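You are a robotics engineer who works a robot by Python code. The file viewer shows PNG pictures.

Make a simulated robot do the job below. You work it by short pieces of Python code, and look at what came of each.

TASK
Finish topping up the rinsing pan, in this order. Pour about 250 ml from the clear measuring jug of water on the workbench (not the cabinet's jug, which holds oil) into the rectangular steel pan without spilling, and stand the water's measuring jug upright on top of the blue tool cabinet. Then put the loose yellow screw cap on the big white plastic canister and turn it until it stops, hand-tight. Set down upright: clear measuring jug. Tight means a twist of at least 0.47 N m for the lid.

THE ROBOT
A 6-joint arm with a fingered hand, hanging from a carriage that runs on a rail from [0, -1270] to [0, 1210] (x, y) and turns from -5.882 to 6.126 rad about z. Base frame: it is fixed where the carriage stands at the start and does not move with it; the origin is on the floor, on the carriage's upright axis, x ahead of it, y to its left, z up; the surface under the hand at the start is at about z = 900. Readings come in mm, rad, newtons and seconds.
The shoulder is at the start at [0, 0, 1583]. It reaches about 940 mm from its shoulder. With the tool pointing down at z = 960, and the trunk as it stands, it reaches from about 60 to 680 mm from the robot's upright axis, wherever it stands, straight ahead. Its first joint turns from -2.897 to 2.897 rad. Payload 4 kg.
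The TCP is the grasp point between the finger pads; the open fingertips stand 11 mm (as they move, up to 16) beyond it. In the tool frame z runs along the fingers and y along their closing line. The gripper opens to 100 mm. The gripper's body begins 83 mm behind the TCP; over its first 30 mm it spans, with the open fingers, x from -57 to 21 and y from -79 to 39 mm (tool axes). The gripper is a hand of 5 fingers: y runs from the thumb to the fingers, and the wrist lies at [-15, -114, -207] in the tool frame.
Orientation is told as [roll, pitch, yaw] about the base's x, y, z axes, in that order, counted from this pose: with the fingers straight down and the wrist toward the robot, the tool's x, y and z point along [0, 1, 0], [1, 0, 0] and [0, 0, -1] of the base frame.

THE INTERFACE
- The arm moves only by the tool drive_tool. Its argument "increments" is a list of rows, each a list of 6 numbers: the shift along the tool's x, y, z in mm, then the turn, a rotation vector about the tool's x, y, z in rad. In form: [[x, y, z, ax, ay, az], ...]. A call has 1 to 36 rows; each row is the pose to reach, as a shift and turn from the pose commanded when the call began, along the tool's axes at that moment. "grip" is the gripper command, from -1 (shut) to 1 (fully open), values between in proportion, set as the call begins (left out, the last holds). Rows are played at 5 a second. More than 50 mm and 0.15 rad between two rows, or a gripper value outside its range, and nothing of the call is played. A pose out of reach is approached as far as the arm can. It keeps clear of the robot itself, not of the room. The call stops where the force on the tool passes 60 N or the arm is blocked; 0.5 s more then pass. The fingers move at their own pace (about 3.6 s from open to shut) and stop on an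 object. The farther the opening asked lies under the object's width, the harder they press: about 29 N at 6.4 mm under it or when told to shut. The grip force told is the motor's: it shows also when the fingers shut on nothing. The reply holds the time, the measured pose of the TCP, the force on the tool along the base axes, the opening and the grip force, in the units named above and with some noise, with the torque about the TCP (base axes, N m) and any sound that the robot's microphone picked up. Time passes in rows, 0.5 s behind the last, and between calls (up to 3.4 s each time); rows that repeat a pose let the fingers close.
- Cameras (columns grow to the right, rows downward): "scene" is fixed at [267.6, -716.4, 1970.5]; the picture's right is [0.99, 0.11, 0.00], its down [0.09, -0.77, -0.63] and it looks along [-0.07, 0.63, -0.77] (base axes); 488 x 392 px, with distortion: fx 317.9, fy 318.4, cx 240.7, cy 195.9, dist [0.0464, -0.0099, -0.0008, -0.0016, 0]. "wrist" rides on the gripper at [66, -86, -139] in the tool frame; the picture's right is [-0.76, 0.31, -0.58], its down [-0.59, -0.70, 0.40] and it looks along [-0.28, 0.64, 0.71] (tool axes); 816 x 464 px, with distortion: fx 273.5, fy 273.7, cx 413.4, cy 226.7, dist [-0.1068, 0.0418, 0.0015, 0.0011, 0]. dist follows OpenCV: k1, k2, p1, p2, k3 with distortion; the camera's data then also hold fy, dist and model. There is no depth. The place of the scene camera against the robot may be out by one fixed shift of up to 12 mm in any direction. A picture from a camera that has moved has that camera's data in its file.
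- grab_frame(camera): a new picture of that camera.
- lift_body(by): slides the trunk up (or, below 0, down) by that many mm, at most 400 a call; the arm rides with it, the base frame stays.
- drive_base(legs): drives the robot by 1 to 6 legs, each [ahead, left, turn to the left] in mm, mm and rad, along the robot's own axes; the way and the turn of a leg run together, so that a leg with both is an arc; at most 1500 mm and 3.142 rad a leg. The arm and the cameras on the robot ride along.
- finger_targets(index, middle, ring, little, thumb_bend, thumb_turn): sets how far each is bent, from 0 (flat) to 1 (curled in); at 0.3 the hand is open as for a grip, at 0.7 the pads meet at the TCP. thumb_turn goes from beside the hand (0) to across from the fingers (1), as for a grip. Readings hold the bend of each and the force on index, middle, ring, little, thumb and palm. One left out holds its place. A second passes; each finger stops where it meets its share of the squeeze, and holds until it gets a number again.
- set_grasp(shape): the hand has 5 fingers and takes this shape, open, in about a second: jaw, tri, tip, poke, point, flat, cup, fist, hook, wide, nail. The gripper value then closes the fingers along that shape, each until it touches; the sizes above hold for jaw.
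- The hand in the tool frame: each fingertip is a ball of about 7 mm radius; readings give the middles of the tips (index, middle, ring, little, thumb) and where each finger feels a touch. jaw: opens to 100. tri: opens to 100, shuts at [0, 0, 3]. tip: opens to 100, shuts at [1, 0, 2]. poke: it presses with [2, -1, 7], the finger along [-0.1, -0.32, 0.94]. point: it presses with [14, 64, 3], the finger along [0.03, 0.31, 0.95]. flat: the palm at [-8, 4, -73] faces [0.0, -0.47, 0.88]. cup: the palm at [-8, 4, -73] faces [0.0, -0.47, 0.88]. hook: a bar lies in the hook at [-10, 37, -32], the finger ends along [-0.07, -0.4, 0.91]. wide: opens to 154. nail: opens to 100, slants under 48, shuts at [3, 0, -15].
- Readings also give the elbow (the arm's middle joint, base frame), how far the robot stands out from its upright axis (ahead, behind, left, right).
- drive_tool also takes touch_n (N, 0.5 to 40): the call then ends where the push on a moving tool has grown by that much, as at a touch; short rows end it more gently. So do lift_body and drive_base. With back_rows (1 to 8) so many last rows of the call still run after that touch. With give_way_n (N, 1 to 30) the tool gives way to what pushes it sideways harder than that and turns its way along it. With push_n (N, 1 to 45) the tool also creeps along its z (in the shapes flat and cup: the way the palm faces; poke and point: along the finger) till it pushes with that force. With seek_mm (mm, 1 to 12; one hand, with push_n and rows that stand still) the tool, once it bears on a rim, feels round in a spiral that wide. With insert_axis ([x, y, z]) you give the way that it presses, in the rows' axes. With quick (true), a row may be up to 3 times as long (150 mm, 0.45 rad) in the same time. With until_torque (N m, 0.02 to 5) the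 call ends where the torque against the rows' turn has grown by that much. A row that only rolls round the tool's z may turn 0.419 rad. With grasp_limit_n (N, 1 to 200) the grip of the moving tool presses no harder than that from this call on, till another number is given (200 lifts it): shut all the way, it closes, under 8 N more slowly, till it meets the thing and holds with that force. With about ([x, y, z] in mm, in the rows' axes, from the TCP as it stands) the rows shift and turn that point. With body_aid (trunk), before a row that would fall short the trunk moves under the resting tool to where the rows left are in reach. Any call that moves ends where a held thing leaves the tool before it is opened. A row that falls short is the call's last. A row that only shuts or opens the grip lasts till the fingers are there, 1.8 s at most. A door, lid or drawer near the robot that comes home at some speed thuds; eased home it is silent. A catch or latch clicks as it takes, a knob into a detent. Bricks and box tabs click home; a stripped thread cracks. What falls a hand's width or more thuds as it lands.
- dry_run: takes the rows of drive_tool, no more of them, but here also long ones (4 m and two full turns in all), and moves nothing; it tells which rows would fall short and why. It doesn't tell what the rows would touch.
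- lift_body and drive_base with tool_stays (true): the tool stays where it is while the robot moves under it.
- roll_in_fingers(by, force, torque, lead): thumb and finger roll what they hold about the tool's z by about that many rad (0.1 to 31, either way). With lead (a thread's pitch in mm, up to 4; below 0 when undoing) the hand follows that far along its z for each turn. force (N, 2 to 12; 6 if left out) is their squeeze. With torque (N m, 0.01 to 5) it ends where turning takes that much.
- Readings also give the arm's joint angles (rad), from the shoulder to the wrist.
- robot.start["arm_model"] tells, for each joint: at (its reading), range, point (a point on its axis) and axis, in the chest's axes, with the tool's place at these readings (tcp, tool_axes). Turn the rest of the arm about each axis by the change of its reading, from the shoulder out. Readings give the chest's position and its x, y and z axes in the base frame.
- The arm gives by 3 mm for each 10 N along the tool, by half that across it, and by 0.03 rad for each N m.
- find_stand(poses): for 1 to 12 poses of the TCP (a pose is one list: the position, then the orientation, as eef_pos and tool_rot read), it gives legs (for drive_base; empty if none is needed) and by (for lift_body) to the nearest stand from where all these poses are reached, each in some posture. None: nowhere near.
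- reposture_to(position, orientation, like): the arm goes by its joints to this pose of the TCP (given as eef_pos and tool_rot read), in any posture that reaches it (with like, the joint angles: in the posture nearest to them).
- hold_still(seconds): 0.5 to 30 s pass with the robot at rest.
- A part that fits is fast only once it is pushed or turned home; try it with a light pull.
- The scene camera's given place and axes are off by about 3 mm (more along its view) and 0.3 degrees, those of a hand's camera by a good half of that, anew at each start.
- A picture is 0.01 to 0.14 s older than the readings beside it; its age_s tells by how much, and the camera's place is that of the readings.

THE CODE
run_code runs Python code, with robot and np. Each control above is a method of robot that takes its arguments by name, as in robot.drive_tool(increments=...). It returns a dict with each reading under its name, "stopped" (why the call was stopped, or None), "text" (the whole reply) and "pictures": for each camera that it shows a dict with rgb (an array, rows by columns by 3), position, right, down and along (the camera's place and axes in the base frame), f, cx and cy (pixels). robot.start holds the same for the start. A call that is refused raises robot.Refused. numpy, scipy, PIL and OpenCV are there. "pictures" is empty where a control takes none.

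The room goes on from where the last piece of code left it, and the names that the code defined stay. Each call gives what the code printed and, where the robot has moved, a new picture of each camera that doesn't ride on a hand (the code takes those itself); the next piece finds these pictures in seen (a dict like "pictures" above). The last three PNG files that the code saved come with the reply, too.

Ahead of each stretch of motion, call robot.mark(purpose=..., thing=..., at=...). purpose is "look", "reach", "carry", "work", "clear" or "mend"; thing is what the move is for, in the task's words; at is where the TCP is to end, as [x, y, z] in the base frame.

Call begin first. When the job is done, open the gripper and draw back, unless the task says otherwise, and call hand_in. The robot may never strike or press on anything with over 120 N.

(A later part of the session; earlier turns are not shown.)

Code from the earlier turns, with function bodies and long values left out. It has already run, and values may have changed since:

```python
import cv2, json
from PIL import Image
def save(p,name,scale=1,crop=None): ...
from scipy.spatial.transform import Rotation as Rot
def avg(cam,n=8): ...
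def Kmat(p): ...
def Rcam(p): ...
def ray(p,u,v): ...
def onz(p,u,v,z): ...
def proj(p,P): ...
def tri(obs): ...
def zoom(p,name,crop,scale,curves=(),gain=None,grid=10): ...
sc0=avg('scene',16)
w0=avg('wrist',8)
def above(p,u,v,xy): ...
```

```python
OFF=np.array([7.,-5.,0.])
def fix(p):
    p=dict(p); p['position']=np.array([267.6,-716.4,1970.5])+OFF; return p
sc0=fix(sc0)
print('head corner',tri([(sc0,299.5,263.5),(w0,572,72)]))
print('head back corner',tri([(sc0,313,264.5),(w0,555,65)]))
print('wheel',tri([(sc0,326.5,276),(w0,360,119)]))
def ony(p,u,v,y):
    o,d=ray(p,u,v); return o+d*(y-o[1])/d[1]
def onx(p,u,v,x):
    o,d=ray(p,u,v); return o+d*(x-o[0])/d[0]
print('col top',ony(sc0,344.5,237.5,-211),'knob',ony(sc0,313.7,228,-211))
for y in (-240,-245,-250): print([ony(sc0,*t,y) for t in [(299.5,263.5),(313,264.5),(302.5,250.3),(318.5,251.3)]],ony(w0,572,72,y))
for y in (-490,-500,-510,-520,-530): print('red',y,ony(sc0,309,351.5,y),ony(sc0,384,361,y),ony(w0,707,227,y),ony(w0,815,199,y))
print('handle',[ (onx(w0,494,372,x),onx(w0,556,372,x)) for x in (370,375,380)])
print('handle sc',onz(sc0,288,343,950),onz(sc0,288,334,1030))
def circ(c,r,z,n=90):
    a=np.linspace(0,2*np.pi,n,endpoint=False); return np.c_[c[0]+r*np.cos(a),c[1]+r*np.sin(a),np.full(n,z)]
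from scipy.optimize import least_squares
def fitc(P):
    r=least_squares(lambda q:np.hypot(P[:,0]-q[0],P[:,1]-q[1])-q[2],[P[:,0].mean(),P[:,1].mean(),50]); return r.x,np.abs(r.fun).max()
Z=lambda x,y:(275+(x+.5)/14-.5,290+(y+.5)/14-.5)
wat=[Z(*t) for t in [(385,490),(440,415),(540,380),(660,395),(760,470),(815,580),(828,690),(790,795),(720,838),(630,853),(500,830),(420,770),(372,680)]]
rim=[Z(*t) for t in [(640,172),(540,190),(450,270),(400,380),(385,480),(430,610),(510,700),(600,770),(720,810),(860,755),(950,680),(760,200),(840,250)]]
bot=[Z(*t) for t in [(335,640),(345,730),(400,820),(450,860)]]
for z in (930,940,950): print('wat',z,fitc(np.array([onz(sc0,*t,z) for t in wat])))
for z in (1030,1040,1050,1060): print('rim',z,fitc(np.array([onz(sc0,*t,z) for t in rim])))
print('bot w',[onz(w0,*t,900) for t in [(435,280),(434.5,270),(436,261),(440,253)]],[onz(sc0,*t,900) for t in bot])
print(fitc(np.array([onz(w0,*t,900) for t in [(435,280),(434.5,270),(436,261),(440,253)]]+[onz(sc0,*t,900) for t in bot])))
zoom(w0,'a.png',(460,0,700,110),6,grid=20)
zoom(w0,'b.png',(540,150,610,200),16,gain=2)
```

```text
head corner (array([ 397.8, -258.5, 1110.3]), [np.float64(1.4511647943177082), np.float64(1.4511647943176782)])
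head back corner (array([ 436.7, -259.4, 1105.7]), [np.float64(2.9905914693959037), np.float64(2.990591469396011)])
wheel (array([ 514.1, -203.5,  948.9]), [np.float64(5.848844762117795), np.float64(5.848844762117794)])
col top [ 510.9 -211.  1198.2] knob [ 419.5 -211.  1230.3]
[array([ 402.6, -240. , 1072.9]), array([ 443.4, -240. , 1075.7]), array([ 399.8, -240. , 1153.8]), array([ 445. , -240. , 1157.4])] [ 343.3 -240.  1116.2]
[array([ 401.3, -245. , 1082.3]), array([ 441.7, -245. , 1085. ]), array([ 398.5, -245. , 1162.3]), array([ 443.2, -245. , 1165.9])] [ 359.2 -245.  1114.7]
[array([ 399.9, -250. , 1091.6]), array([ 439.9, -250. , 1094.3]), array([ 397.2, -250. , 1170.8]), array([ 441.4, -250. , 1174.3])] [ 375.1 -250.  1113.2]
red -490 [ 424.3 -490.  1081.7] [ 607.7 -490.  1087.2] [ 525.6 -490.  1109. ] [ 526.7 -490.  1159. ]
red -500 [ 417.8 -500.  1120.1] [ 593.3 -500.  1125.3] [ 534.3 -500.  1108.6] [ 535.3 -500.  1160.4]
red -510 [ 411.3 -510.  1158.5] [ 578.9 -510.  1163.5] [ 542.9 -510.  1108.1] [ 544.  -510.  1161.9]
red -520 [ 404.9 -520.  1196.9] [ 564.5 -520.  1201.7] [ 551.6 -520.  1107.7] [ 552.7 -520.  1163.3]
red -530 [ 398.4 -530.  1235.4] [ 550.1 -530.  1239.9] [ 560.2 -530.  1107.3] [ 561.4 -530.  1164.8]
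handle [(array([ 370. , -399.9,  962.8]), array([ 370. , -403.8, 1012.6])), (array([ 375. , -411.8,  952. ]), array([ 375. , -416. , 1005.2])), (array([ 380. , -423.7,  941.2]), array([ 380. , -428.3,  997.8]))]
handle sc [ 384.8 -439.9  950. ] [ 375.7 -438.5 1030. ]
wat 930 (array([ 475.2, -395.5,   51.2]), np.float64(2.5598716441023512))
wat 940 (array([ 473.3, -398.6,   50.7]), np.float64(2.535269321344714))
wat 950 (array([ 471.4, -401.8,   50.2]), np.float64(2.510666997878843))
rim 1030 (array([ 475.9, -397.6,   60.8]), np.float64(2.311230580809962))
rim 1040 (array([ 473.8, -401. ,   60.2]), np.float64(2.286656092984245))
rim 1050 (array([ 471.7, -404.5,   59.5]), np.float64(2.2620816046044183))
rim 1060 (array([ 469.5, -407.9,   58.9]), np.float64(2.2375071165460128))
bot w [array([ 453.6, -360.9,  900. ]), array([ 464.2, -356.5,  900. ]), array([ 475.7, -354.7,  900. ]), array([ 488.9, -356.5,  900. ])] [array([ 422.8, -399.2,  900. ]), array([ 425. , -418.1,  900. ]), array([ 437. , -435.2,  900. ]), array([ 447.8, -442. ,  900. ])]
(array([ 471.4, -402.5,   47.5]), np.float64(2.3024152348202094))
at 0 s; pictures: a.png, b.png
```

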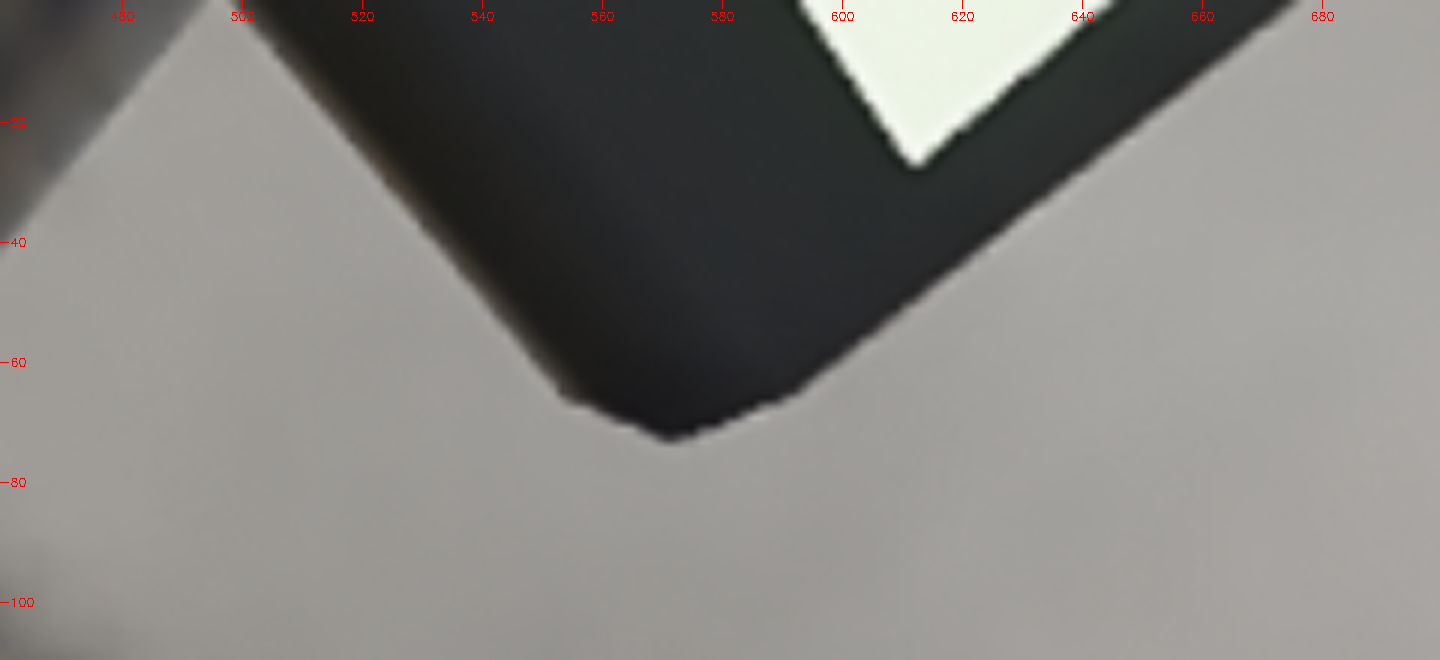

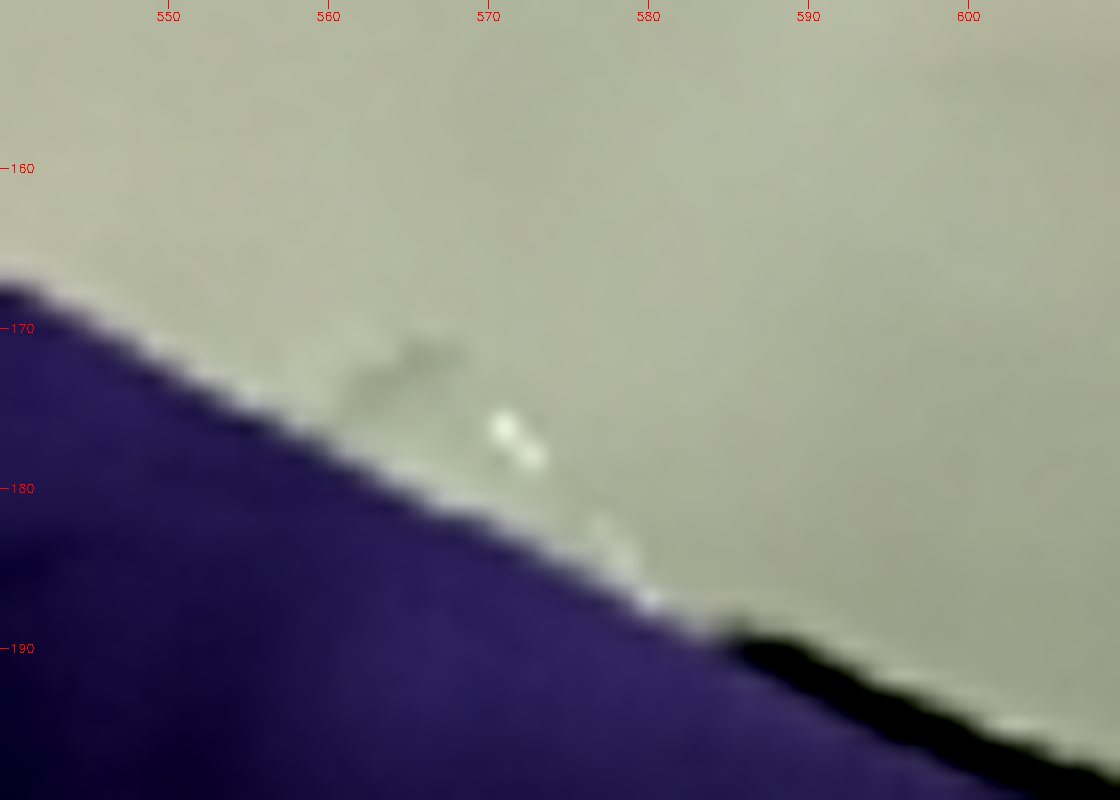

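```python
np.set_printoptions(precision=2,suppress=True,linewidth=170)
AM=robot.start['arm_model']; Q0=np.array(AM['at']); PT=np.array(AM['point']); AX=np.array(AM['axis']); RG=np.array(AM['range'])
ACT=[0,1,3,4,5,6]
def rv(v): return Rot.from_rotvec(v).as_matrix()
def rodr(a,t):
    K=np.array([[0,-a[2],a[1]],[a[2],0,-a[0]],[-a[1],a[0],0]]); return np.eye(3)+np.sin(t)*K+(1-np.cos(t))*K@K
AXn=[a/np.linalg.norm(a) if np.linalg.norm(a)>0 else a for a in AX]
RT0=np.array(AM['tool_axes']).T
def fk(q,chest,full=False):
    R=np.eye(3);t=np.zeros(3);pts=[]
    for k,i in enumerate(ACT):
        pts.append(R@PT[i]+t+chest)
        Ri=rodr(AXn[i],q[k]-Q0[i]); t=R@(PT[i]-Ri@PT[i])+t; R=R@Ri
    P=R@np.array(AM['tcp'])+t+chest
    return (P,R@RT0,np.array(pts)) if full else (P,R@RT0)
LO=RG[ACT,0];HI=RG[ACT,1]
def ik(P,R,chest,q0,lim=False):
    def f(q):
        p,r=fk(q,chest); return np.r_[(p-P)/200,Rot.from_matrix(R.T@r).as_rotvec()]
    s=least_squares(f,q0,method='lm'); return s.x,np.linalg.norm(s.fun)
def marg(q): return np.min(np.minimum(q-LO,HI-q))
RB=np.array([[0,1,0],[1,0,0],[0,0,-1.]]).T
def R_of(rpy): return Rot.from_euler('xyz',rpy).as_matrix()@RB
def rpy_of(R): return Rot.from_matrix(R@RB.T).as_euler('xyz')
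d2r=np.pi/180
def Rz(a): return rv([0,0,a*d2r])
def Rgrasp(psi,p): # closing line heading psi, pitch p
    return Rz(psi)@rv([-(90-p)*d2r,0,0])@RB
JC=np.array([472,-402,900.]); SP=21
qs=Q0[ACT]
for p in (15,25,35):
    R=Rgrasp(SP,p); P=JC+[0,0,85]
    for ch in ([0,0,1584],[0,-100,1584],[0,-100,1500],[0,-200,1584]):
        q,e=ik(P,R,np.array(ch),qs); print(p,ch,q,round(e,3),round(marg(q),2),fk(q,np.array(ch),True)[2][2:5].round(0).tolist())
def pourpose(Rg,Pg,psi,tilt,lip):
    # Rg,Pg grasp at the jug's start pose
    L0=JC+Rz(SP)@np.array([68,0,146])
    M=Rz(psi)@rv([0,tilt*d2r,0])@Rz(-SP)
    return lip+M@(Pg-L0),M@Rg
for p in (20,35):
  Rg=Rgrasp(SP,p);Pg=JC+[0,0,85]
  for ch in ([0,0,1584],[0,-100,1584],[0,-100,1640],[0,100,1584]):
    ch=np.array(ch)
    for psi in (-60,-30,0,20,45,70):
        q=ik(Pg,Rg,ch,qs)[0]; ms=[]
        for t in (0,30,60,82):
            P,R=pourpose(Rg,Pg,psi,t,np.array([175,-390,1170-130*min(t/60,1)])); q,e=ik(P,R,ch,q); ms.append(marg(q) if e<1e-3 else -9)
        print(p,ch,psi,np.array(ms),q)
```

```text
15 [0, 0, 1584] [ 0.77  0.22  0.9  -0.23  0.23 -1.51] 0.0 0.87 [[84.0, -81.0, 1230.0], [234.0, -225.0, 1087.0], [295.0, -260.0, 1053.0]]
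15 [0, -100, 1584] [ 0.48  0.03  1.15  0.06  0.19 -1.39] 0.0 1.11 [[42.0, -122.0, 1214.0], [233.0, -223.0, 1083.0], [295.0, -260.0, 1053.0]]
15 [0, -100, 1500] [ 0.48 -0.06  1.52  0.06 -0.1  -1.4 ] 0.0 1.05 [[13.0, -107.0, 1127.0], [229.0, -220.0, 1062.0], [295.0, -260.0, 1053.0]]
15 [0, -200, 1584] [ 0.09 -0.05  1.22  0.45  0.15 -1.24] 0.0 1.02 [[18.0, -202.0, 1211.0], [233.0, -221.0, 1080.0], [295.0, -260.0, 1053.0]]
25 [0, 0, 1584] [ 0.79  0.2   1.04 -0.26 -0.02 -1.39] 0.0 1.0 [[78.0, -79.0, 1228.0], [236.0, -237.0, 1111.0], [300.0, -274.0, 1086.0]]
25 [0, -100, 1584] [ 0.53  0.01  1.27 -0.02 -0.06 -1.3 ] 0.0 1.17 [[37.0, -121.0, 1213.0], [235.0, -237.0, 1108.0], [300.0, -274.0, 1086.0]]
25 [0, -100, 1500] [ 0.53 -0.05  1.61 -0.02 -0.33 -1.3 ] 0.0 0.96 [[17.0, -110.0, 1127.0], [232.0, -236.0, 1087.0], [300.0, -274.0, 1086.0]]
25 [0, -200, 1584] [ 0.16 -0.08  1.37  0.33 -0.08 -1.2 ] 0.0 1.07 [[7.0, -201.0, 1211.0], [234.0, -237.0, 1106.0], [300.0, -274.0, 1086.0]]
35 [0, 0, 1584] [ 0.82  0.22  1.1  -0.33 -0.25 -1.26] 0.0 1.07 [[81.0, -87.0, 1230.0], [240.0, -257.0, 1134.0], [308.0, -293.0, 1116.0]]
35 [0, -100, 1584] [ 0.58  0.03  1.35 -0.11 -0.29 -1.2 ] 0.0 1.18 [[40.0, -127.0, 1214.0], [239.0, -258.0, 1131.0], [308.0, -293.0, 1116.0]]
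35 [0, -100, 1500] [ 0.59 -0.01  1.66 -0.13 -0.55 -1.16] 0.0 0.91 [[28.0, -119.0, 1129.0], [238.0, -259.0, 1110.0], [308.0, -293.0, 1116.0]]
35 [0, -200, 1584] [ 0.24 -0.08  1.47  0.2  -0.3  -1.13] 0.0 1.07 [[6.0, -202.0, 1211.0], [238.0, -259.0, 1130.0], [308.0, -293.0, 1116.0]]
20 [   0    0 1584] -60 [-0.27 -0.44 -0.58 -0.67] [ 0.57  0.63  0.73  2.13 -0.82 -2.73]
20 [   0    0 1584] -30 [ 0.54  0.23 -0.21 -0.49] [ 0.49  0.22  1.49  1.95 -0.64 -3.14]
20 [   0    0 1584] 0 [ 0.4   0.49  0.47 -0.21] [ 0.56 -0.13  1.89  1.41 -0.73 -3.21]
20 [   0    0 1584] 20 [-0.08  0.15  0.58 -0.07] [ 0.91 -0.32  2.02  0.63 -0.8  -3.07]
20 [   0    0 1584] 45 [-0.39 -0.24  0.21  0.14] [ 1.6  -0.26  1.97 -0.65 -0.81 -2.86]
20 [   0    0 1584] 70 [-9.   -0.37 -0.15  0.09] [ 1.82  0.03  1.71 -1.37 -0.73 -2.75]
20 [   0 -100 1584] -60 [-0.62 -0.74 -0.86 -0.98] [ 0.39  0.46  1.07  2.45 -0.71 -2.94]
20 [   0 -100 1584] -30 [-0.35 -0.39 -0.57 -0.77] [ 0.23  0.13  1.64  2.23 -0.57 -3.17]
20 [   0 -100 1584] 0 [ 0.06 -0.48 -9.   -3.82] [-2.95 -1.35  2.08  5.29 -0.4  -3.92]
20 [   0 -100 1584] 20 [-0.06 -0.06 -0.47 -9.  ] [-1.79 -0.94  2.07  2.91 -1.13 -2.7 ]
20 [   0 -100 1584] 45 [-0.55 -0.42  0.08  0.06] [ 1.59 -0.54  2.16 -0.58 -0.72 -2.94]
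20 [   0 -100 1584] 70 [-0.7  -0.6  -0.32 -0.03] [ 1.94 -0.22  1.98 -1.5  -0.71 -2.73]
20 [   0 -100 1640] -60 [-0.56 -0.63 -0.68 -0.76] [ 0.36  0.49  0.71  2.22 -0.95 -2.6 ]
20 [   0 -100 1640] -30 [-0.29 -0.26 -0.39 -0.62] [ 0.2   0.11  1.39  2.08 -0.72 -2.89]
20 [   0 -100 1640] 0 [ 0.09 -0.25 -9.   -0.39] [-2.23 -1.05  1.74  1.86 -2.26 -1.09]
20 [   0 -100 1640] 20 [-0.27  0.06  0.48  0.16] [ 0.36 -0.49  1.95  1.02 -0.63 -2.84]
20 [   0 -100 1640] 45 [-0.48 -0.28  0.28 -0.04] [ 1.54 -0.53  1.97 -0.47 -0.58 -3.04]
20 [   0 -100 1640] 70 [-0.49 -0.45 -0.13 -0.01] [ 1.92 -0.25  1.78 -1.3  -0.68 -3.02]
20 [   0  100 1584] -60 [-0.84 -1.04 -1.79 -9.  ] [ 1.01  0.75  0.51 -1.57  3.88 -5.7 ]
20 [   0  100 1584] -30 [-9.   -9.   -1.24 -1.04] [ 0.73  1.3  -1.01  0.91 -0.21 -1.61]
20 [   0  100 1584] 0 [-1.25 -1.43 -1.4  -1.33] [ 0.89  1.33 -1.29  0.76  0.46 -1.88]
20 [   0  100 1584] 20 [-0.99 -1.23 -1.35 -1.41] [ 1.15  1.37 -1.38  0.36  0.84 -2.49]
20 [   0  100 1584] 45 [-9.   -0.79 -1.09 -1.32] [ 1.57  1.36 -1.28 -0.53  0.66 -3.68]
20 [   0  100 1584] 70 [-9.   -9.    0.09  0.13] [ 1.75  0.29  1.36 -1.22 -0.72 -2.87]
35 [   0    0 1584] -60 [-0.24 -0.55 -0.7  -0.51] [ 0.65  0.86  0.21  1.98 -1.04 -2.35]
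35 [   0    0 1584] -30 [ 0.39  0.05 -0.43 -0.6 ] [ 0.58  0.41  1.21  2.07 -0.7  -3.04]
35 [   0    0 1584] 0 [ 0.25  0.43  0.23 -0.27] [ 0.56  0.08  1.71  1.71 -0.71 -3.27]
35 [   0    0 1584] 20 [-0.19  0.12  0.46 -0.25] [ 0.68 -0.13  1.91  1.24 -0.8  -3.25]
35 [   0    0 1584] 45 [-0.45 -0.28  0.57 -0.02] [ 1.16 -0.28  2.01  0.16 -0.87 -3.02]
35 [   0    0 1584] 70 [-9.   -0.43  0.    0.22] [ 1.65 -0.12  1.88 -0.93 -0.84 -2.79]
35 [   0 -100 1584] -60 [-0.61 -0.82 -0.98 -1.06] [ 0.53  0.59  0.83  2.52 -0.85 -2.87]
35 [   0 -100 1584] -30 [-0.15 -0.42 -0.72 -0.87] [ 0.37  0.27  1.45  2.34 -0.62 -3.14]
35 [   0 -100 1584] 0 [ 0.01 -1.24 -0.29 -0.63] [-2.34 -1.23  1.85  2.09 -2.55 -1.07]
35 [   0 -100 1584] 20 [-0.22 -0.19 -0.17 -0.18] [-2.09 -1.23  2.04  1.65 -2.07 -1.01]
35 [   0 -100 1584] 45 [-0.61 -0.45  0.45 -0.05] [ 0.75 -0.51  2.17  0.59 -0.79 -3.05]
35 [   0 -100 1584] 70 [-0.76 -0.64 -0.14  0.16] [ 1.7  -0.4   2.11 -0.93 -0.81 -2.85]
35 [   0 -100 1640] -60 [-0.52 -0.68 -0.78 -0.7 ] [ 0.48  0.65  0.39  2.17 -1.13 -2.4 ]
35 [   0 -100 1640] -30 [-0.03 -0.2  -0.52 -0.71] [ 0.34  0.27  1.18  2.18 -0.79 -2.86]
35 [   0 -100 1640] 0 [ 0.07 -0.45 -0.56 -0.7 ] [-2.35 -1.07  1.56  2.17 -2.63 -1.2 ]
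35 [   0 -100 1640] 20 [-0.1  -0.08 -9.   -0.37] [-2.11 -1.07  1.77  1.84 -2.1  -1.22]
35 [   0 -100 1640] 45 [-0.51 -0.24  0.49  0.07] [ 0.8  -0.5   1.98  0.47 -0.64 -2.93]
35 [   0 -100 1640] 70 [-0.63 -0.47  0.14 -0.04] [ 1.65 -0.41  1.93 -0.75 -0.68 -3.04]
35 [   0  100 1584] -60 [ 0.08 -0.27 -0.32 -9.  ] [ 0.78  1.08 -0.19  1.4  -0.99 -1.86]
35 [   0  100 1584] -30 [ 0.57  0.41 -0.13 -0.29] [ 0.74  0.6   0.84  1.75 -0.75 -2.82]
35 [   0  100 1584] 0 [ 0.37  0.67  0.31 -0.17] [ 0.79  0.24  1.47  1.42 -0.75 -3.17]
35 [   0  100 1584] 20 [-0.03  0.27  0.5  -0.17] [ 0.93  0.06  1.69  0.93 -0.83 -3.18]
35 [   0  100 1584] 45 [-0.21 -0.06  0.64  0.02] [ 1.31 -0.03  1.77 -0.02 -0.89 -2.99]
35 [   0  100 1584] 70 [-9.   -0.32 -0.95 -1.22] [ 1.58  1.37 -1.18 -0.58  0.45 -3.79]
at 0 s; pictures: none, as the robot has not moved
```

```python
from scipy.interpolate import CubicSpline, PchipInterpolator
from scipy.spatial.transform import RotationSpline, Slerp
print([ony(sc0,240,168,y) for y in (50,65,80)])
def box(lo,hi):
    lo=np.array(lo,float);hi=np.array(hi,float);c=(lo+hi)/2;h=(hi-lo)/2
    def f(P):
        q=np.abs(P-c)-h; return np.linalg.norm(np.maximum(q,0),axis=1)+np.minimum(q.max(1),0)
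    return f
def rbox(c,h,ang):
    b=box(-np.array(h),h); M=Rz(ang); return lambda P:b((P-np.array(c))@M)
def cyl(c,r0,r1,z0,z1):
    def f(P):
        r=r0+(r1-r0)*np.clip((P[:,2]-z0)/(z1-z0),0,1)
        q=np.c_[np.hypot(P[:,0]-c[0],P[:,1]-c[1])-r,np.abs(P[:,2]-(z0+z1)/2)-(z1-z0)/2]
        return np.linalg.norm(np.maximum(q,0),axis=1)+np.minimum(q.max(1),0)
    return f
OB={'bench':box([98,-1200,800],[800,527,900]),'gbase':box([340,-290,900],[538,-132,950]),'ghead':box([395,-260,1100],[445,-162,1235]),
'gspin':cyl((420,-211),8,8,1020,1105),'gfoot':cyl((420,-211),17,17,1012,1032),'gcol':cyl((511,-211),18,18,950,1200),'garm':box([440,-235,1130],[530,-187,1180]),
'pan':rbox([173,-390,950],[103,82,52],5),'plate':box([350,-800,900],[700,-476,922]),'red':box([405,-800,900],[620,-495,1130]),
'can':rbox([185,68,1030],[82,58,130],5),'wall':box([800,-1500,0],[900,1500,2500])}
def setjug():
    OB['jug']=cyl(JC,47.5,60,900,1046)
    OB['hbar']=rbox(JC+Rz(SP)@np.array([98,0,80]),[6,10,55],SP); OB['htop']=rbox(JC+Rz(SP)@np.array([78,0,133]),[24,11,8],SP)
    OB['spout']=rbox(JC+Rz(SP)@np.array([60,0,136]),[8,8,10],SP)
setjug()
TIPS={'jaw':np.array([[6,56,0],[-11,57,4],[-28,58,0],[-43,54,-21],[0,-58,3.]]),'wide':np.array([[6,82,-15],[-11,84,-13],[-29,84,-17],[-44,72,-35],[0,-85,-15.]])}
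def handsph(tips):
    S=[(-15,-93,-179,34),(-15,-72,-151,36),(-15,-56,-130,33),(66,-86,-139,17),(68,-95,-150,17),(42,-85,-150,15)]
    for x in (-38,-18,2):
        for y,z in ((-35,-112),(-10,-104),(17,-92)): S.append((x,y,z,20))
    for t,x in zip(tips[:4],(10,-9,-28,-46)):
        b=np.array([x,24,-80.]); d=t-b; n=np.array([0,d[2],-d[1]]);n/=np.linalg.norm(n)
        for s in (0,.2,.4,.6,.8,1): S.append((*(b+d*s+n*28*s*(1-s)),10-3*s))
    b=np.array([2,-38,-92.]);d=tips[4]-b
    for s,r in ((0,20),(.25,19),(.5,13),(.75,11),(1,8)): S.append((*(b+d*s+np.array([0,-20*s*(1-s),0])),r))
    return np.array(S,float)
def clear(P,R,q,chest,tips,skip=(),held=None):
    H=handsph(tips); names=['h%d'%i for i in range(len(H))]
    if held is not None: H=np.r_[H,held]; names+=['held']*len(held)
    C=H[:,:3]@R.T+P; r=list(H[:,3]); pts=fk(q,chest,True)[2]; A=[]
    for a,b,rr,n in ((1,2,48,'up'),(2,3,42,'fore'),(3,4,38,'wr')):
        for s in np.linspace(0,1,7): A.append(pts[a]*(1-s)+pts[b]*s); r.append(rr); names.append(n)
    C=np.r_[C,A]; r=np.array(r); out={}
    for k,f in OB.items():
        if k in skip: continue
        d=f(C)-r; i=d.argmin(); out[k]=(d[i],names[i])
    return out
def path(W,v=35,w=0.11,n=None,ease=True):
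    Ps=np.array([p for p,_ in W]); Rs=Rot.from_matrix([r for _,r in W])
    seg=[max(np.linalg.norm(Ps[i+1]-Ps[i])/v,(Rs[i].inv()*Rs[i+1]).magnitude()/w,1e-3) for i in range(len(W)-1)]
    T=np.r_[0,np.cumsum(seg)]
    if n is None: n=int(np.ceil(T[-1]+2))
    u=np.arange(1,n+1)/n
    if ease:
        a=min(.5,2.5/n); u=np.where(u<a,u*u/(2*a),np.where(u>1-a,1-a-(1-u)**2/(2*a),u-a/2))/(1-a)
    t=np.clip(u*T[-1],0,T[-1])
    pp=PchipInterpolator(T,Ps)(t); rr=(RotationSpline(T,Rs) if len(W)>2 else Slerp(T,Rs))(t).as_matrix()
    return list(zip(pp,rr))
class St: pass
S=St(); S.P=np.array([381.5,-289.6,982.3]); S.R=RB.copy(); S.q=qs.copy(); S.chest=np.array([0.3,0,1584.]); S.last=robot.start
def check(pl,tips,skip=(),held=None,q=None,chest=None,thr=45,verbose=True):
    q=S.q if q is None else q; chest=S.chest if chest is None else chest; best={};mm=9;dq=0
    for i,(P,R) in enumerate(pl):
        q2,e=ik(P,R,chest,q); dq=max(dq,np.abs(q2-q).max()); q=q2; mm=min(mm,marg(q) if e<1e-3 else -9)
        for k,(d,n) in clear(P,R,q,chest,tips,skip,held).items():
            if k not in best or d<best[k][0]: best[k]=(round(float(d)),n,i)
    if verbose: print('rows',len(pl),'joint margin %.2f'%mm,'max dq %.2f'%dq,'q end',q,{k:v for k,v in best.items() if v[0]<thr})
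    return q
def rows(pl): return [[*map(float,S.R.T@(P-S.P)),*map(float,Rot.from_matrix(S.R.T@R).as_rotvec())] for P,R in pl]
def upd(r,meas=False):
    S.last=r; S.q=np.array(r['joint angles'])[ACT]; S.chest=np.array(r['chest position'])
    if meas: S.P=np.array(r['eef_pos']); S.R=R_of(r['tool_rot'])
def brief(r):
    print({k:r.get(k) for k in ('stopped','t','eef_pos','tool_rot','force','torque','width','gripper_force','finger forces','joint angles')})
def go(pl,**kw):
    r=robot.drive_tool(increments=rows(pl),**kw)
    S.P,S.R=pl[-1][0].copy(),pl[-1][1].copy(); upd(r,meas=r['stopped'] is not None); return r
Rg=Rgrasp(21,20)
for pre in ([395,-368,995],[400,-362,995],[390,-360,1000]):
    pl=path([(S.P,S.R),(np.array([380,-320,998.]),Rgrasp(11,55)),(np.array(pre,float),Rg)])
    q=check(pl,TIPS['jaw']); check(pl[-1:],TIPS['wide'],q=q)
check([(JC+[0,0,85],Rg)],TIPS['wide'],q=q)
print(robot.dry_run(increments=rows(pl))['text'])
```

```text
[array([ 182.95,   50.  , 1173.79]), array([ 181.17,   65.  , 1158.3 ]), array([ 179.38,   80.  , 1142.81])]
rows 14 joint margin 0.47 max dq 0.16 q end [ 0.9  -0.04  1.31 -0.35  0.01 -1.46] {'gbase': (25, 'h26', 0), 'ghead': (2, 'h14', 4), 'gspin': (34, 'h14', 5), 'gfoot': (34, 'h14', 9), 'pan': (27, 'h3', 13), 'jug': (-15, 'h32', 13)}
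rows 1 joint margin 1.11 max dq 0.00 q end [ 0.9  -0.04  1.31 -0.35  0.01 -1.46] {'ghead': (31, 'h8', 0), 'gfoot': (43, 'h14', 0), 'pan': (26, 'h42', 0), 'jug': (4, 'h32', 0)}
rows 14 joint margin 0.47 max dq 0.16 q end [ 0.87 -0.05  1.32 -0.32  0.01 -1.45] {'gbase': (25, 'h26', 0), 'ghead': (2, 'h14', 4), 'gspin': (34, 'h14', 6), 'gfoot': (31, 'h14', 10), 'pan': (33, 'h3', 13), 'jug': (-11, 'h32', 13)}
rows 1 joint margin 1.11 max dq 0.00 q end [ 0.87 -0.05  1.32 -0.32  0.01 -1.45] {'gbase': (44, 'h19', 0), 'ghead': (27, 'h8', 0), 'gfoot': (36, 'h14', 0), 'pan': (32, 'h42', 0), 'jug': (10, 'h32', 0)}
rows 14 joint margin 0.47 max dq 0.16 q end [ 0.89 -0.07  1.36 -0.35 -0.01 -1.45] {'gbase': (24, 'h26', 0), 'ghead': (3, 'h14', 4), 'gspin': (34, 'h14', 6), 'gfoot': (34, 'h14', 9), 'pan': (36, 'h3', 13), 'jug': (-6, 'h32', 13)}
rows 1 joint margin 1.08 max dq 0.00 q end [ 0.89 -0.07  1.36 -0.35 -0.01 -1.45] {'ghead': (24, 'h8', 0), 'gfoot': (39, 'h14', 0), 'pan': (22, 'h43', 0), 'jug': (12, 'h32', 0)}
rows 1 joint margin 0.94 max dq 0.38 q end [ 0.78  0.2   0.98 -0.24  0.1  -1.45] {'gbase': (4, 'h3', 0), 'ghead': (39, 'h1', 0), 'pan': (41, 'h4', 0), 'jug': (-3, 'h8', 0), 'hbar': (1, 'h26', 0), 'htop': (0, 'h38', 0), 'spout': (4, 'h38', 0)}
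every row is in reach
fingertips at the last pose, as now bent (base frame): [[440.0, -339.0, 994.0], [446.0, -347.0, 1008.0], [446.0, -349.0, 1026.0], [437.0, -337.0, 1047.0], [337.0, -384.0, 998.0]]
at 0 s; pictures: scene
```

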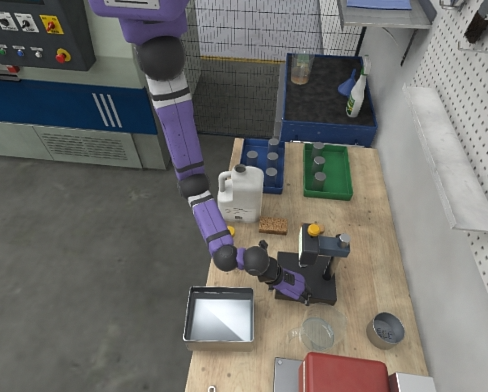

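```python
for pg,p in ((15,20),(21,20),(27,20),(27,12),(21,12)):
  Rg=Rgrasp(pg,p);Pg=JC+[0,0,85]
  for ch in ([0,0,1584],[0,0,1480]):
    ch=np.array(ch); out=[]
    for psi in (20,30,40,50,60):
        P,R=pourpose(Rg,Pg,psi,78,np.array([165,-400,1040])); q,e=ik(P,R,ch,np.array([1.4,-.2,1.9,-.3,-.8,-2.8])); out.append(marg(q) if e<1e-3 else -9)
    print(pg,p,ch,np.array(out),q)
  check([(Pg,Rg)],TIPS['wide']*[1,.8,.3],q=np.array([.78,.2,.98,-.24,.1,-1.45]))
Rg=Rgrasp(25,18)
for mid in ([355,-318,1000],[350,-315,1005]):
  for pre in ([375,-355,1025],[385,-360,1020]):
    pl=path([(S.P,S.R),(np.array(mid,float),Rgrasp(14,60)),(np.array(pre,float),Rg)])
    q=check(pl,TIPS['jaw']); check(pl[-1:],TIPS['wide'],q=q)
check([(S.P,S.R)],TIPS['jaw'])
```

```text
15 20 [   0    0 1584] [0.12 0.15 0.2  0.24 0.26] [ 1.85 -0.05  1.72 -1.2  -0.64 -2.74]
15 20 [   0    0 1480] [-0.14  0.26  0.35  0.13 -0.09] [ 1.87  0.07  2.02 -1.55 -0.72 -2.22]
rows 1 joint margin 0.96 max dq 0.19 q end [ 0.68  0.2   0.99 -0.05  0.11 -1.37] {'gbase': (4, 'h3', 0), 'ghead': (27, 'h1', 0), 'gfoot': (43, 'h1', 0), 'jug': (-12, 'h36', 0), 'hbar': (18, 'h26', 0), 'htop': (-9, 'h37', 0), 'spout': (-11, 'h37', 0)}
21 20 [   0    0 1584] [0.06 0.15 0.24 0.31 0.2 ] [ 1.83 -0.01  1.76 -1.26 -0.77 -2.66]
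21 20 [   0    0 1480] [-0.38  0.28  0.21 -0.09 -0.24] [ 1.84  0.15  2.03 -1.71 -0.8  -2.05]
rows 1 joint margin 0.94 max dq 0.00 q end [ 0.78  0.2   0.98 -0.24  0.1  -1.45] {'gbase': (4, 'h3', 0), 'ghead': (39, 'h1', 0), 'pan': (41, 'h4', 0), 'jug': (-12, 'h36', 0), 'hbar': (18, 'h26', 0), 'htop': (-11, 'h38', 0), 'spout': (-10, 'h38', 0)}
27 20 [   0    0 1584] [-0.01  0.15  0.3   0.37  0.12] [ 1.8   0.04  1.78 -1.35 -0.89 -2.57]
27 20 [   0    0 1480] [-1.12  0.13 -0.25 -0.36 -0.43] [ 1.79  0.23  2.03 -1.9  -0.87 -1.86]
rows 1 joint margin 0.90 max dq 0.19 q end [ 0.87  0.23  0.93 -0.43  0.09 -1.53] {'gbase': (12, 'h3', 0), 'pan': (27, 'h4', 0), 'jug': (-12, 'h36', 0), 'hbar': (18, 'h32', 0), 'htop': (-11, 'h38', 0), 'spout': (-11, 'h38', 0)}
27 12 [   0    0 1584] [ 0.15  0.29  0.39  0.13 -0.05] [ 1.85  0.12  1.67 -1.52 -0.81 -2.58]
27 12 [   0    0 1480] [ 0.24 -0.14 -0.31 -0.4  -0.47] [ 1.84  0.28  1.93 -1.93 -0.75 -1.98]
rows 1 joint margin 0.75 max dq 0.21 q end [ 0.86  0.26  0.78 -0.44  0.31 -1.66] {'bench': (32, 'h3', 0), 'gbase': (5, 'h3', 0), 'pan': (10, 'wr', 0), 'jug': (-9, 'h37', 0), 'hbar': (18, 'h32', 0), 'htop': (-10, 'h38', 0), 'spout': (-8, 'h38', 0)}
21 12 [   0    0 1584] [0.13 0.21 0.28 0.22 0.03] [ 1.89  0.07  1.64 -1.43 -0.7  -2.69]
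21 12 [   0    0 1480] [ 0.23  0.3  -0.02 -0.2  -0.32] [ 1.88  0.2   1.93 -1.79 -0.69 -2.14]
rows 1 joint margin 0.81 max dq 0.22 q end [ 0.76  0.23  0.84 -0.22  0.32 -1.55] {'bench': (32, 'h3', 0), 'gbase': (-13, 'h3', 0), 'pan': (26, 'wr', 0), 'jug': (-9, 'h37', 0), 'hbar': (18, 'h26', 0), 'htop': (-11, 'h38', 0), 'spout': (-11, 'h38', 0)}
rows 15 joint margin 0.46 max dq 0.14 q end [ 1.01 -0.12  1.46 -0.53 -0.05 -1.49] {'gbase': (24, 'h26', 0), 'ghead': (12, 'h14', 2), 'gfoot': (43, 'h17', 2), 'pan': (20, 'h43', 7), 'jug': (10, 'h32', 14)}
rows 1 joint margin 0.94 max dq 0.00 q end [ 1.01 -0.12  1.46 -0.53 -0.05 -1.49] {'ghead': (22, 'h34', 0), 'pan': (24, 'h43', 0), 'jug': (27, 'h32', 0)}
rows 15 joint margin 0.46 max dq 0.14 q end [ 0.99 -0.09  1.41 -0.51 -0.04 -1.5 ] {'gbase': (24, 'h26', 0), 'ghead': (12, 'h14', 2), 'gfoot': (43, 'h17', 2), 'pan': (20, 'h43', 6), 'jug': (-1, 'h32', 14)}
rows 1 joint margin 0.96 max dq 0.00 q end [ 0.99 -0.09  1.41 -0.51 -0.04 -1.5 ] {'ghead': (19, 'h8', 0), 'pan': (26, 'h3', 0), 'jug': (19, 'h32', 0)}
rows 15 joint margin 0.46 max dq 0.14 q end [ 1.01 -0.12  1.46 -0.53 -0.05 -1.49] {'gbase': (25, 'h26', 0), 'ghead': (10, 'h14', 2), 'gfoot': (42, 'h17', 2), 'pan': (15, 'h43', 6), 'jug': (10, 'h32', 14)}
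rows 1 joint margin 0.94 max dq 0.00 q end [ 1.01 -0.12  1.46 -0.53 -0.05 -1.49] {'ghead': (22, 'h34', 0), 'pan': (24, 'h43', 0), 'jug': (27, 'h32', 0)}
rows 15 joint margin 0.46 max dq 0.14 q end [ 0.99 -0.09  1.41 -0.51 -0.04 -1.5 ] {'gbase': (25, 'h26', 0), 'ghead': (10, 'h14', 2), 'gfoot': (42, 'h17', 2), 'pan': (15, 'h43', 6), 'jug': (-1, 'h32', 14)}
rows 1 joint margin 0.96 max dq 0.00 q end [ 0.99 -0.09  1.41 -0.51 -0.04 -1.5 ] {'ghead': (19, 'h8', 0), 'pan': (26, 'h3', 0), 'jug': (19, 'h32', 0)}
rows 1 joint margin 0.45 max dq 0.00 q end [ 1.02  0.19  1.37 -1.01 -0.92 -0.  ] {'gbase': (23, 'h26', 0), 'ghead': (18, 'h14', 0), 'jug': (14, 'h36', 0)}
at 0 s; pictures: none, as the robot has not moved
```

```python
from scipy.optimize import minimize
def hclear(pl,H,skip=()):
    C=np.concatenate([H[:,:3]@R.T+P for P,R in pl]); r=np.tile(H[:,3],len(pl))
    return np.min([f(C)-r for k,f in OB.items() if k not in skip],0).reshape(len(pl),-1).min(1)
Hj=handsph(TIPS['jaw']);Hw=handsph(TIPS['wide'])
Rg=Rgrasp(26,18)
def mk(x,n=16): return path([(S.P,S.R),(x[:3],Rgrasp(x[3],x[4])),(x[5:8],Rg)],n=n)
def cost(x):
    pl=mk(x,24); c=np.r_[hclear(pl,Hj),hclear(pl[-1:],Hw).repeat(3)]
    return np.log(np.exp(-c/4).sum())*4+.02*np.linalg.norm(x[5:8]-[440,-370,990])
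o=minimize(cost,[355,-325,1005,16,60,375,-355,1020],method='Nelder-Mead',options=dict(maxfev=1200,adaptive=True))
print(o.x,hclear(mk(o.x),Hj),hclear(mk(o.x)[-1:],Hw))
pl1=mk(o.x); check(pl1,TIPS['jaw']); print(robot.dry_run(increments=rows(pl1))['text'])
print(np.array([p for p,_ in pl1]).round())
```

```text
[ 153.81 -306.76 1272.38   14.13  198.    341.84 -358.17 1039.23] [ 17.15  32.67  70.33 122.54 161.03 173.72 162.28 179.24 173.65 164.84 152.32 132.81 104.52  71.79  43.43  31.2 ] [32.77]
rows 16 joint margin -9.00 max dq 1.09 q end [ 1.17 -0.15  1.54 -0.7  -0.11 -1.5 ] {'gbase': (39, 'h26', 0), 'ghead': (17, 'h14', 0), 'pan': (31, 'h43', 15), 'jug': (17, 'h36', 0)}
would fall short: row 2, 3, 4, 5, 6, 7, 8, 9, 10, 11, 12, 13, 14 (row 2: joint 4 at its end (1 is at the shoulder); short by 43.0 mm and 0.157 rad; another posture of the arm reaches the last pose; with body_aid the robot looks for a place from which the rows are in reach)
fingertips at the last pose, as now bent (base frame): [[390.0, -333.0, 1033.0], [396.0, -340.0, 1048.0], [397.0, -341.0, 1065.0], [386.0, -329.0, 1086.0], [291.0, -386.0, 1038.0]]
[[ 368. -290. 1000.]
 [ 327. -292. 1052.]
 [ 266. -294. 1129.]
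 [ 213. -298. 1197.]
 [ 174. -301. 1246.]
 [ 155. -305. 1271.]
 [ 154. -310. 1272.]
 [ 156. -315. 1270.]
 [ 161. -320. 1263.]
 [ 172. -325. 1251.]
 [ 189. -332. 1230.]
 [ 215. -338. 1198.]
 [ 250. -345. 1154.]
 [ 295. -352. 1098.]
 [ 329. -357. 1055.]
 [ 342. -358. 1039.]]
at 0 s; pictures: scene
```

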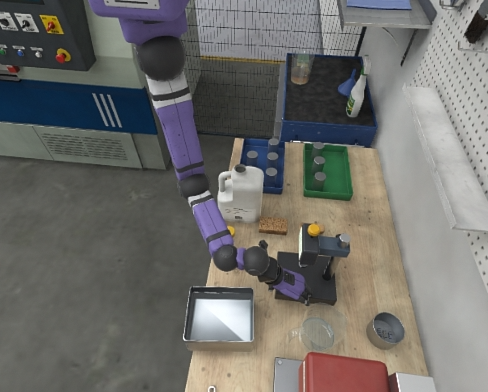

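```python
pl1=mk(np.array([342,-312,1018,12,68,355,-358,1035.]),15)
print(hclear(pl1,Hj),hclear(pl1[-1:],Hw)); check(pl1,TIPS['jaw'])
t=robot.dry_run(increments=rows(pl1))['text'];print(t)
if hclear(pl1,Hj).min()>13 and 'every row' in t:
    robot.mark(purpose='reach',thing='clear measuring jug of water',at=[472,-402,985])
    r=go(pl1); brief(r)
    w1=avg('wrist'); sc1=fix(avg('scene'))
    zoom(w1,'a.png',(0,0,816,464),2,grid=50); zoom(sc1,'b.png',(170,190,370,370),6,grid=20)
```

```text
[14.69 11.01 11.41 13.44 11.19 13.49 16.06 18.6  21.07 23.51 26.02 27.24 25.34 22.59 21.63] [28.45]
rows 15 joint margin 0.43 max dq 0.15 q end [ 1.12 -0.14  1.51 -0.65 -0.09 -1.5 ] {'gbase': (26, 'h26', 0), 'ghead': (11, 'h14', 1), 'gfoot': (44, 'h17', 0), 'pan': (11, 'h43', 4), 'jug': (15, 'h37', 0)}
every row is in reach
fingertips at the last pose, as now bent (base frame): [[403.0, -332.0, 1029.0], [409.0, -340.0, 1044.0], [410.0, -341.0, 1061.0], [399.0, -329.0, 1082.0], [304.0, -386.0, 1034.0]]
at 0 s; pictures: scene
```

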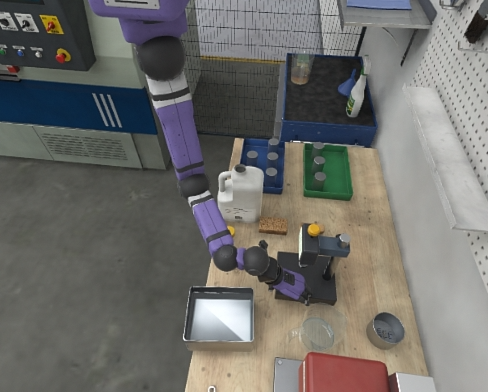

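```python
pl1=path([(S.P,S.R),(np.array([350,-300,1020.]),Rgrasp(3,83)),(np.array([336,-332,1036.]),Rgrasp(14,52)),(np.array([355,-358,1035.]),Rg)],n=16)
print(hclear(pl1,Hj),hclear(pl1[-1:],Hw)); check(pl1,TIPS['jaw'])
t=robot.dry_run(increments=rows(pl1))['text'];print(t)
if hclear(pl1,Hj).min()>13 and 'every row' in t:
    robot.mark(purpose='reach',thing='clear measuring jug of water',at=[472,-402,985])
    r=go(pl1); brief(r)
    w1=avg('wrist'); sc1=fix(avg('scene'))
    zoom(w1,'a.png',(0,0,816,464),2,grid=50); zoom(sc1,'b.png',(170,190,370,370),6,grid=20)
```

```text
[13.88 11.69 19.28 19.37 20.66 22.27 23.62 24.38 24.54 24.8  25.41 26.57 27.42 24.82 22.44 21.63] [28.45]
rows 16 joint margin 0.30 max dq 0.17 q end [ 1.12 -0.14  1.51 -0.65 -0.09 -1.5 ] {'gbase': (29, 'h26', 0), 'ghead': (12, 'h14', 1), 'pan': (19, 'h43', 2), 'jug': (15, 'h37', 0)}
every row is in reach
fingertips at the last pose, as now bent (base frame): [[403.0, -332.0, 1029.0], [409.0, -340.0, 1044.0], [410.0, -341.0, 1061.0], [399.0, -329.0, 1082.0], [304.0, -386.0, 1034.0]]
at 0 s; pictures: scene
```

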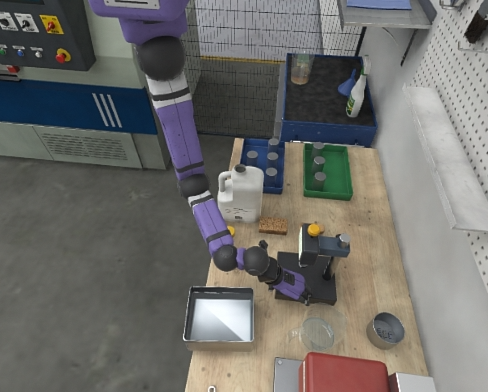

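```python
pl1=path([(S.P,S.R),(np.array([348,-304,1018.]),Rgrasp(3,83)),(np.array([336,-334,1036.]),Rgrasp(14,52)),(np.array([355,-358,1035.]),Rg)],n=16)
check(pl1,TIPS['jaw'])
robot.mark(purpose='reach',thing='clear measuring jug of water',at=[472,-402,985])
r=go(pl1); brief(r)
w1=avg('wrist'); sc1=fix(avg('scene'))
zoom(w1,'a.png',(0,0,816,464),2,grid=50); zoom(sc1,'b.png',(170,190,370,370),6,grid=20)
```

```text
rows 16 joint margin 0.30 max dq 0.17 q end [ 1.12 -0.14  1.51 -0.65 -0.09 -1.5 ] {'gbase': (29, 'h26', 0), 'ghead': (15, 'h14', 1), 'pan': (16, 'h43', 2), 'jug': (15, 'h37', 0)}
{'stopped': None, 't': 3.7, 'eef_pos': [355.9, -358.4, 1035.2], 'tool_rot': [-1.257, 0.0, 0.451], 'force': [-0.1, -0.6, -0.1], 'torque': [-0.02, 0.03, 0.01], 'width': 99.9, 'gripper_force': 0.0, 'finger forces': [0.0, 0.0, 0.1, 0.0, 0.1, 0.0], 'joint angles': [1.11, -0.136, 0.0, 1.513, -0.642, -0.096, -1.497]}
at 4 s; pictures: scene, a.png, b.png
```

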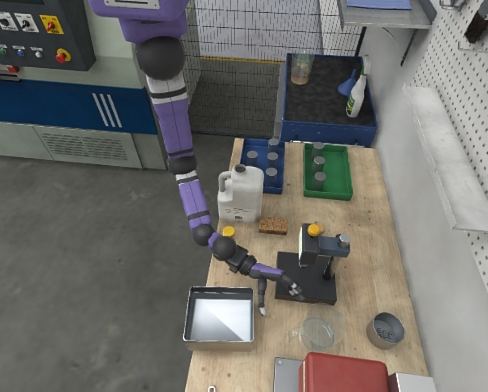

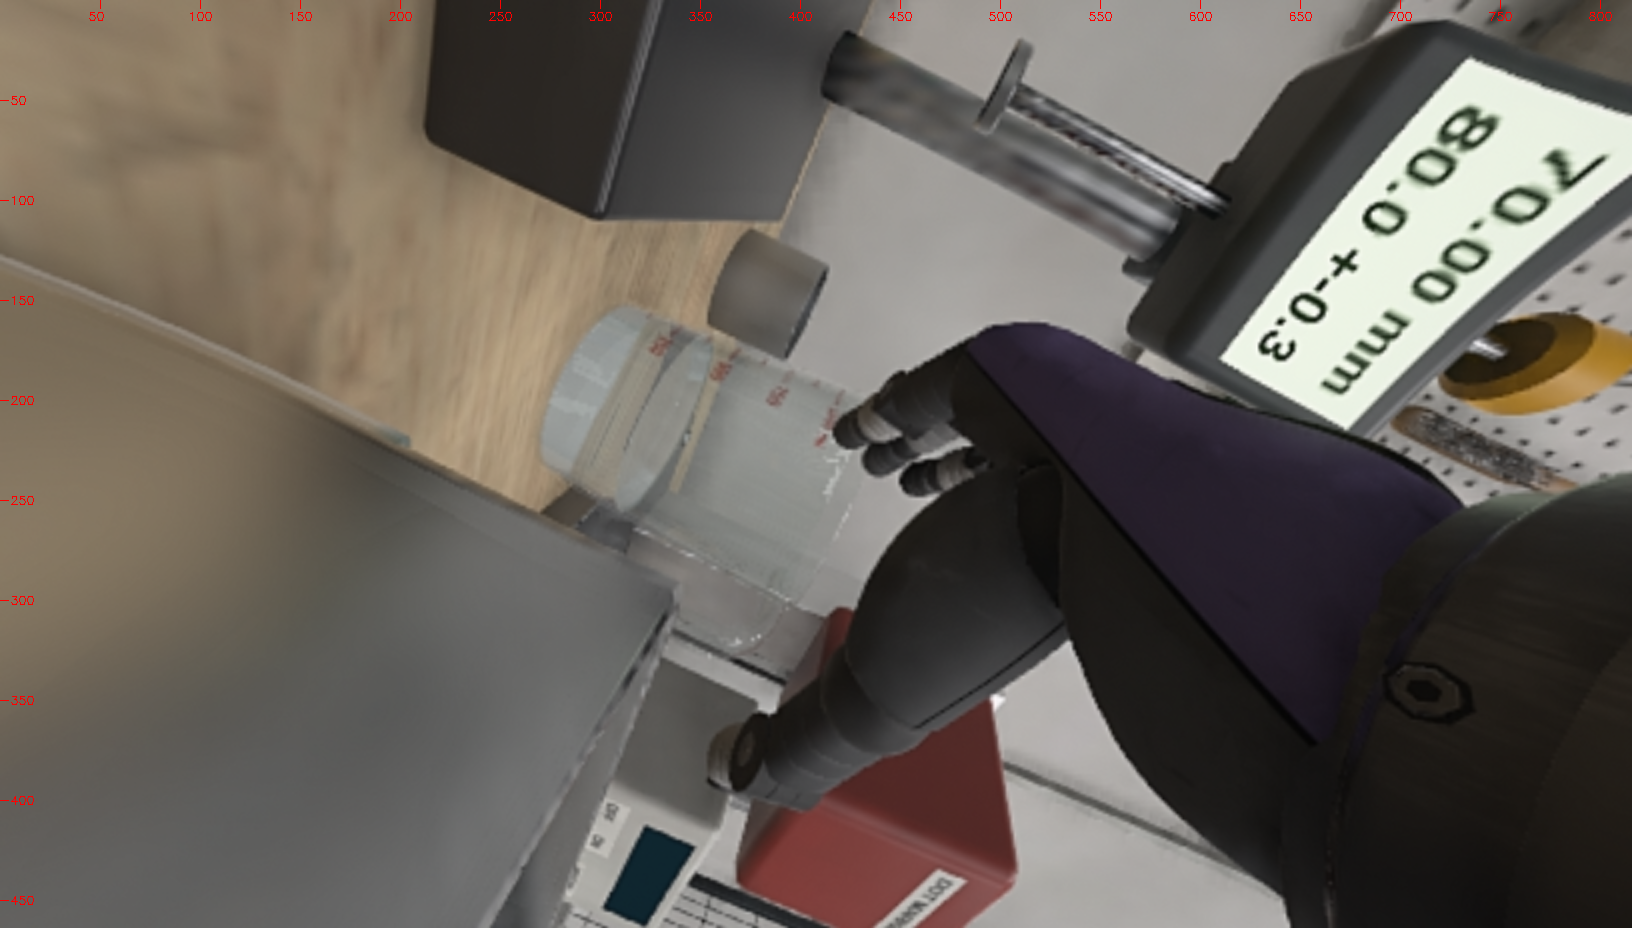

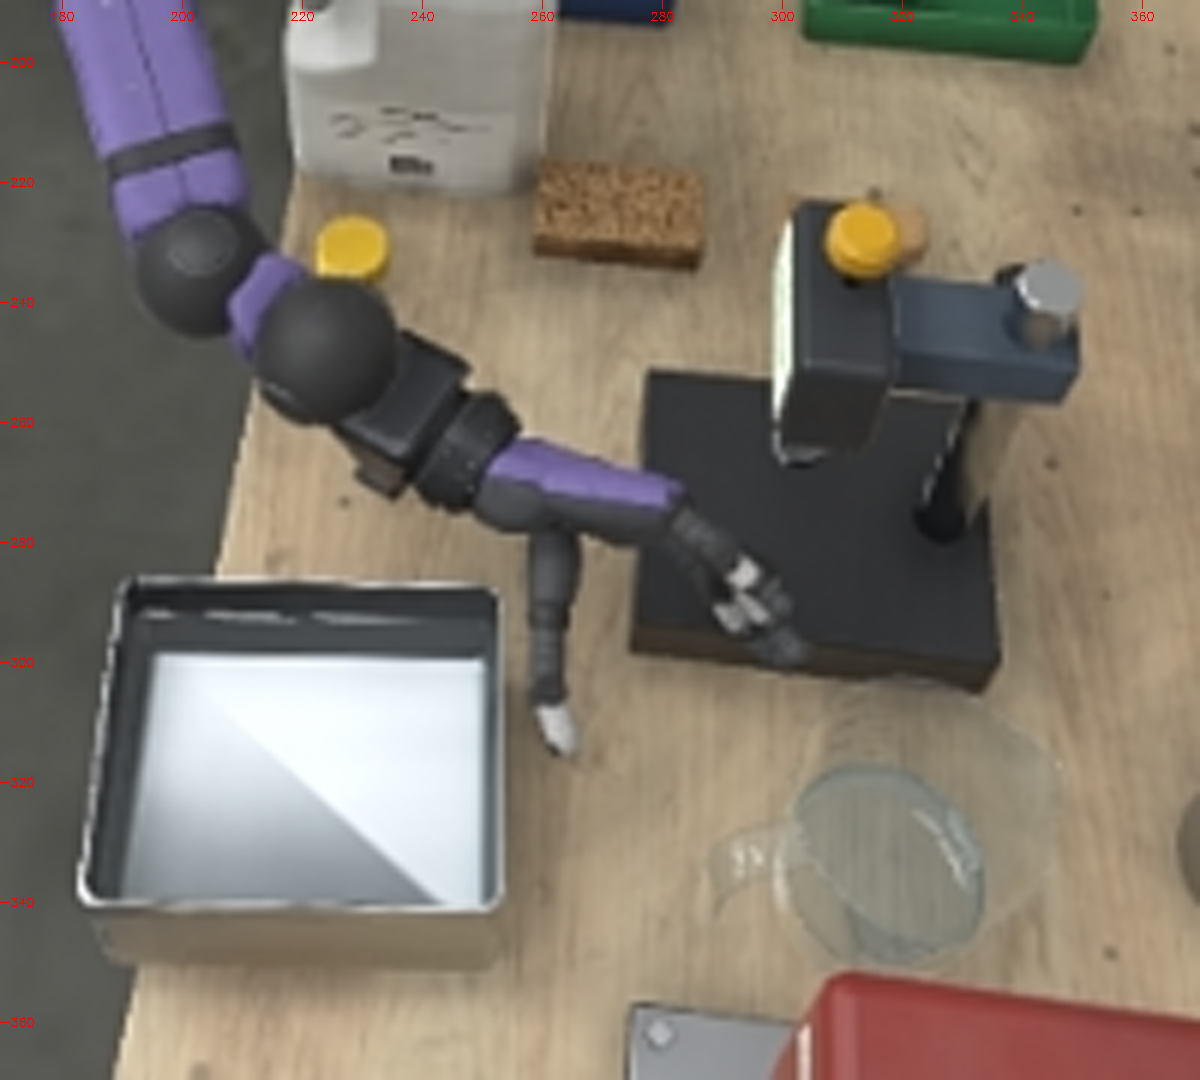

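```python
def virt(p,target,f=1500,size=(1100,1000),up=(0,0,1)):
    a=np.array(target,float)-p['position'];a/=np.linalg.norm(a); r=np.cross(a,up);r/=np.linalg.norm(r);d=np.cross(a,r)
    W,H=size;u,v=np.meshgrid(np.arange(W),np.arange(H))
    D=((u-W/2)/f)[...,None]*r+((v-H/2)/f)[...,None]*d+a; c=D@Rcam(p).T
    x=c[...,0]/c[...,2];y=c[...,1]/c[...,2];k1,k2,p1,p2,k3=p['dist'];r2=x*x+y*y;g=1+k1*r2+k2*r2*r2
    mx=(x*g+2*p1*x*y+p2*(r2+2*x*x))*p['f']+p['cx'];my=(y*g+p1*(r2+2*y*y)+2*p2*x*y)*p['fy']+p['cy']
    im=cv2.remap(p.get('f32',p['rgb']).astype(np.float32),mx.astype(np.float32),my.astype(np.float32),cv2.INTER_CUBIC)
    return dict(position=p['position'],right=r,down=d,along=a,f=f,fy=f,cx=W/2,cy=H/2,dist=np.zeros(5),f32=im,rgb=np.clip(im,0,255).astype(np.uint8))
w1=avg('wrist',20)
v1=virt(w1,[450,-410,975],1400)
zoom(v1,'a.png',(0,0,1100,1000),1,grid=50,gain=1.8)
zoom(v1,'b.png',(0,0,1100,1000),1,grid=50,gain=1.8,curves=[circ(JC,47.5,900),circ(JC,50,948),circ(JC,60,1045)])
print(w1['position'],tri([(sc1,252.5,288),(w1,339,300)]))
print([onz(w1,*t,z) for t,z in [((213,67),900),((298,108),950),((390,110),950)]])
```

```text
[ 212.1 -259.4 1015.5] (array([ 264.06, -308.94, 1010.15]), [np.float64(0.4953703632627714), np.float64(0.4953703632626191)])
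[array([ 341.05, -287.25,  900.  ]), array([ 335.39, -286.28,  950.  ]), array([ 527.15, -285.78,  950.  ])]
at 4 s; pictures: a.png, b.png
```

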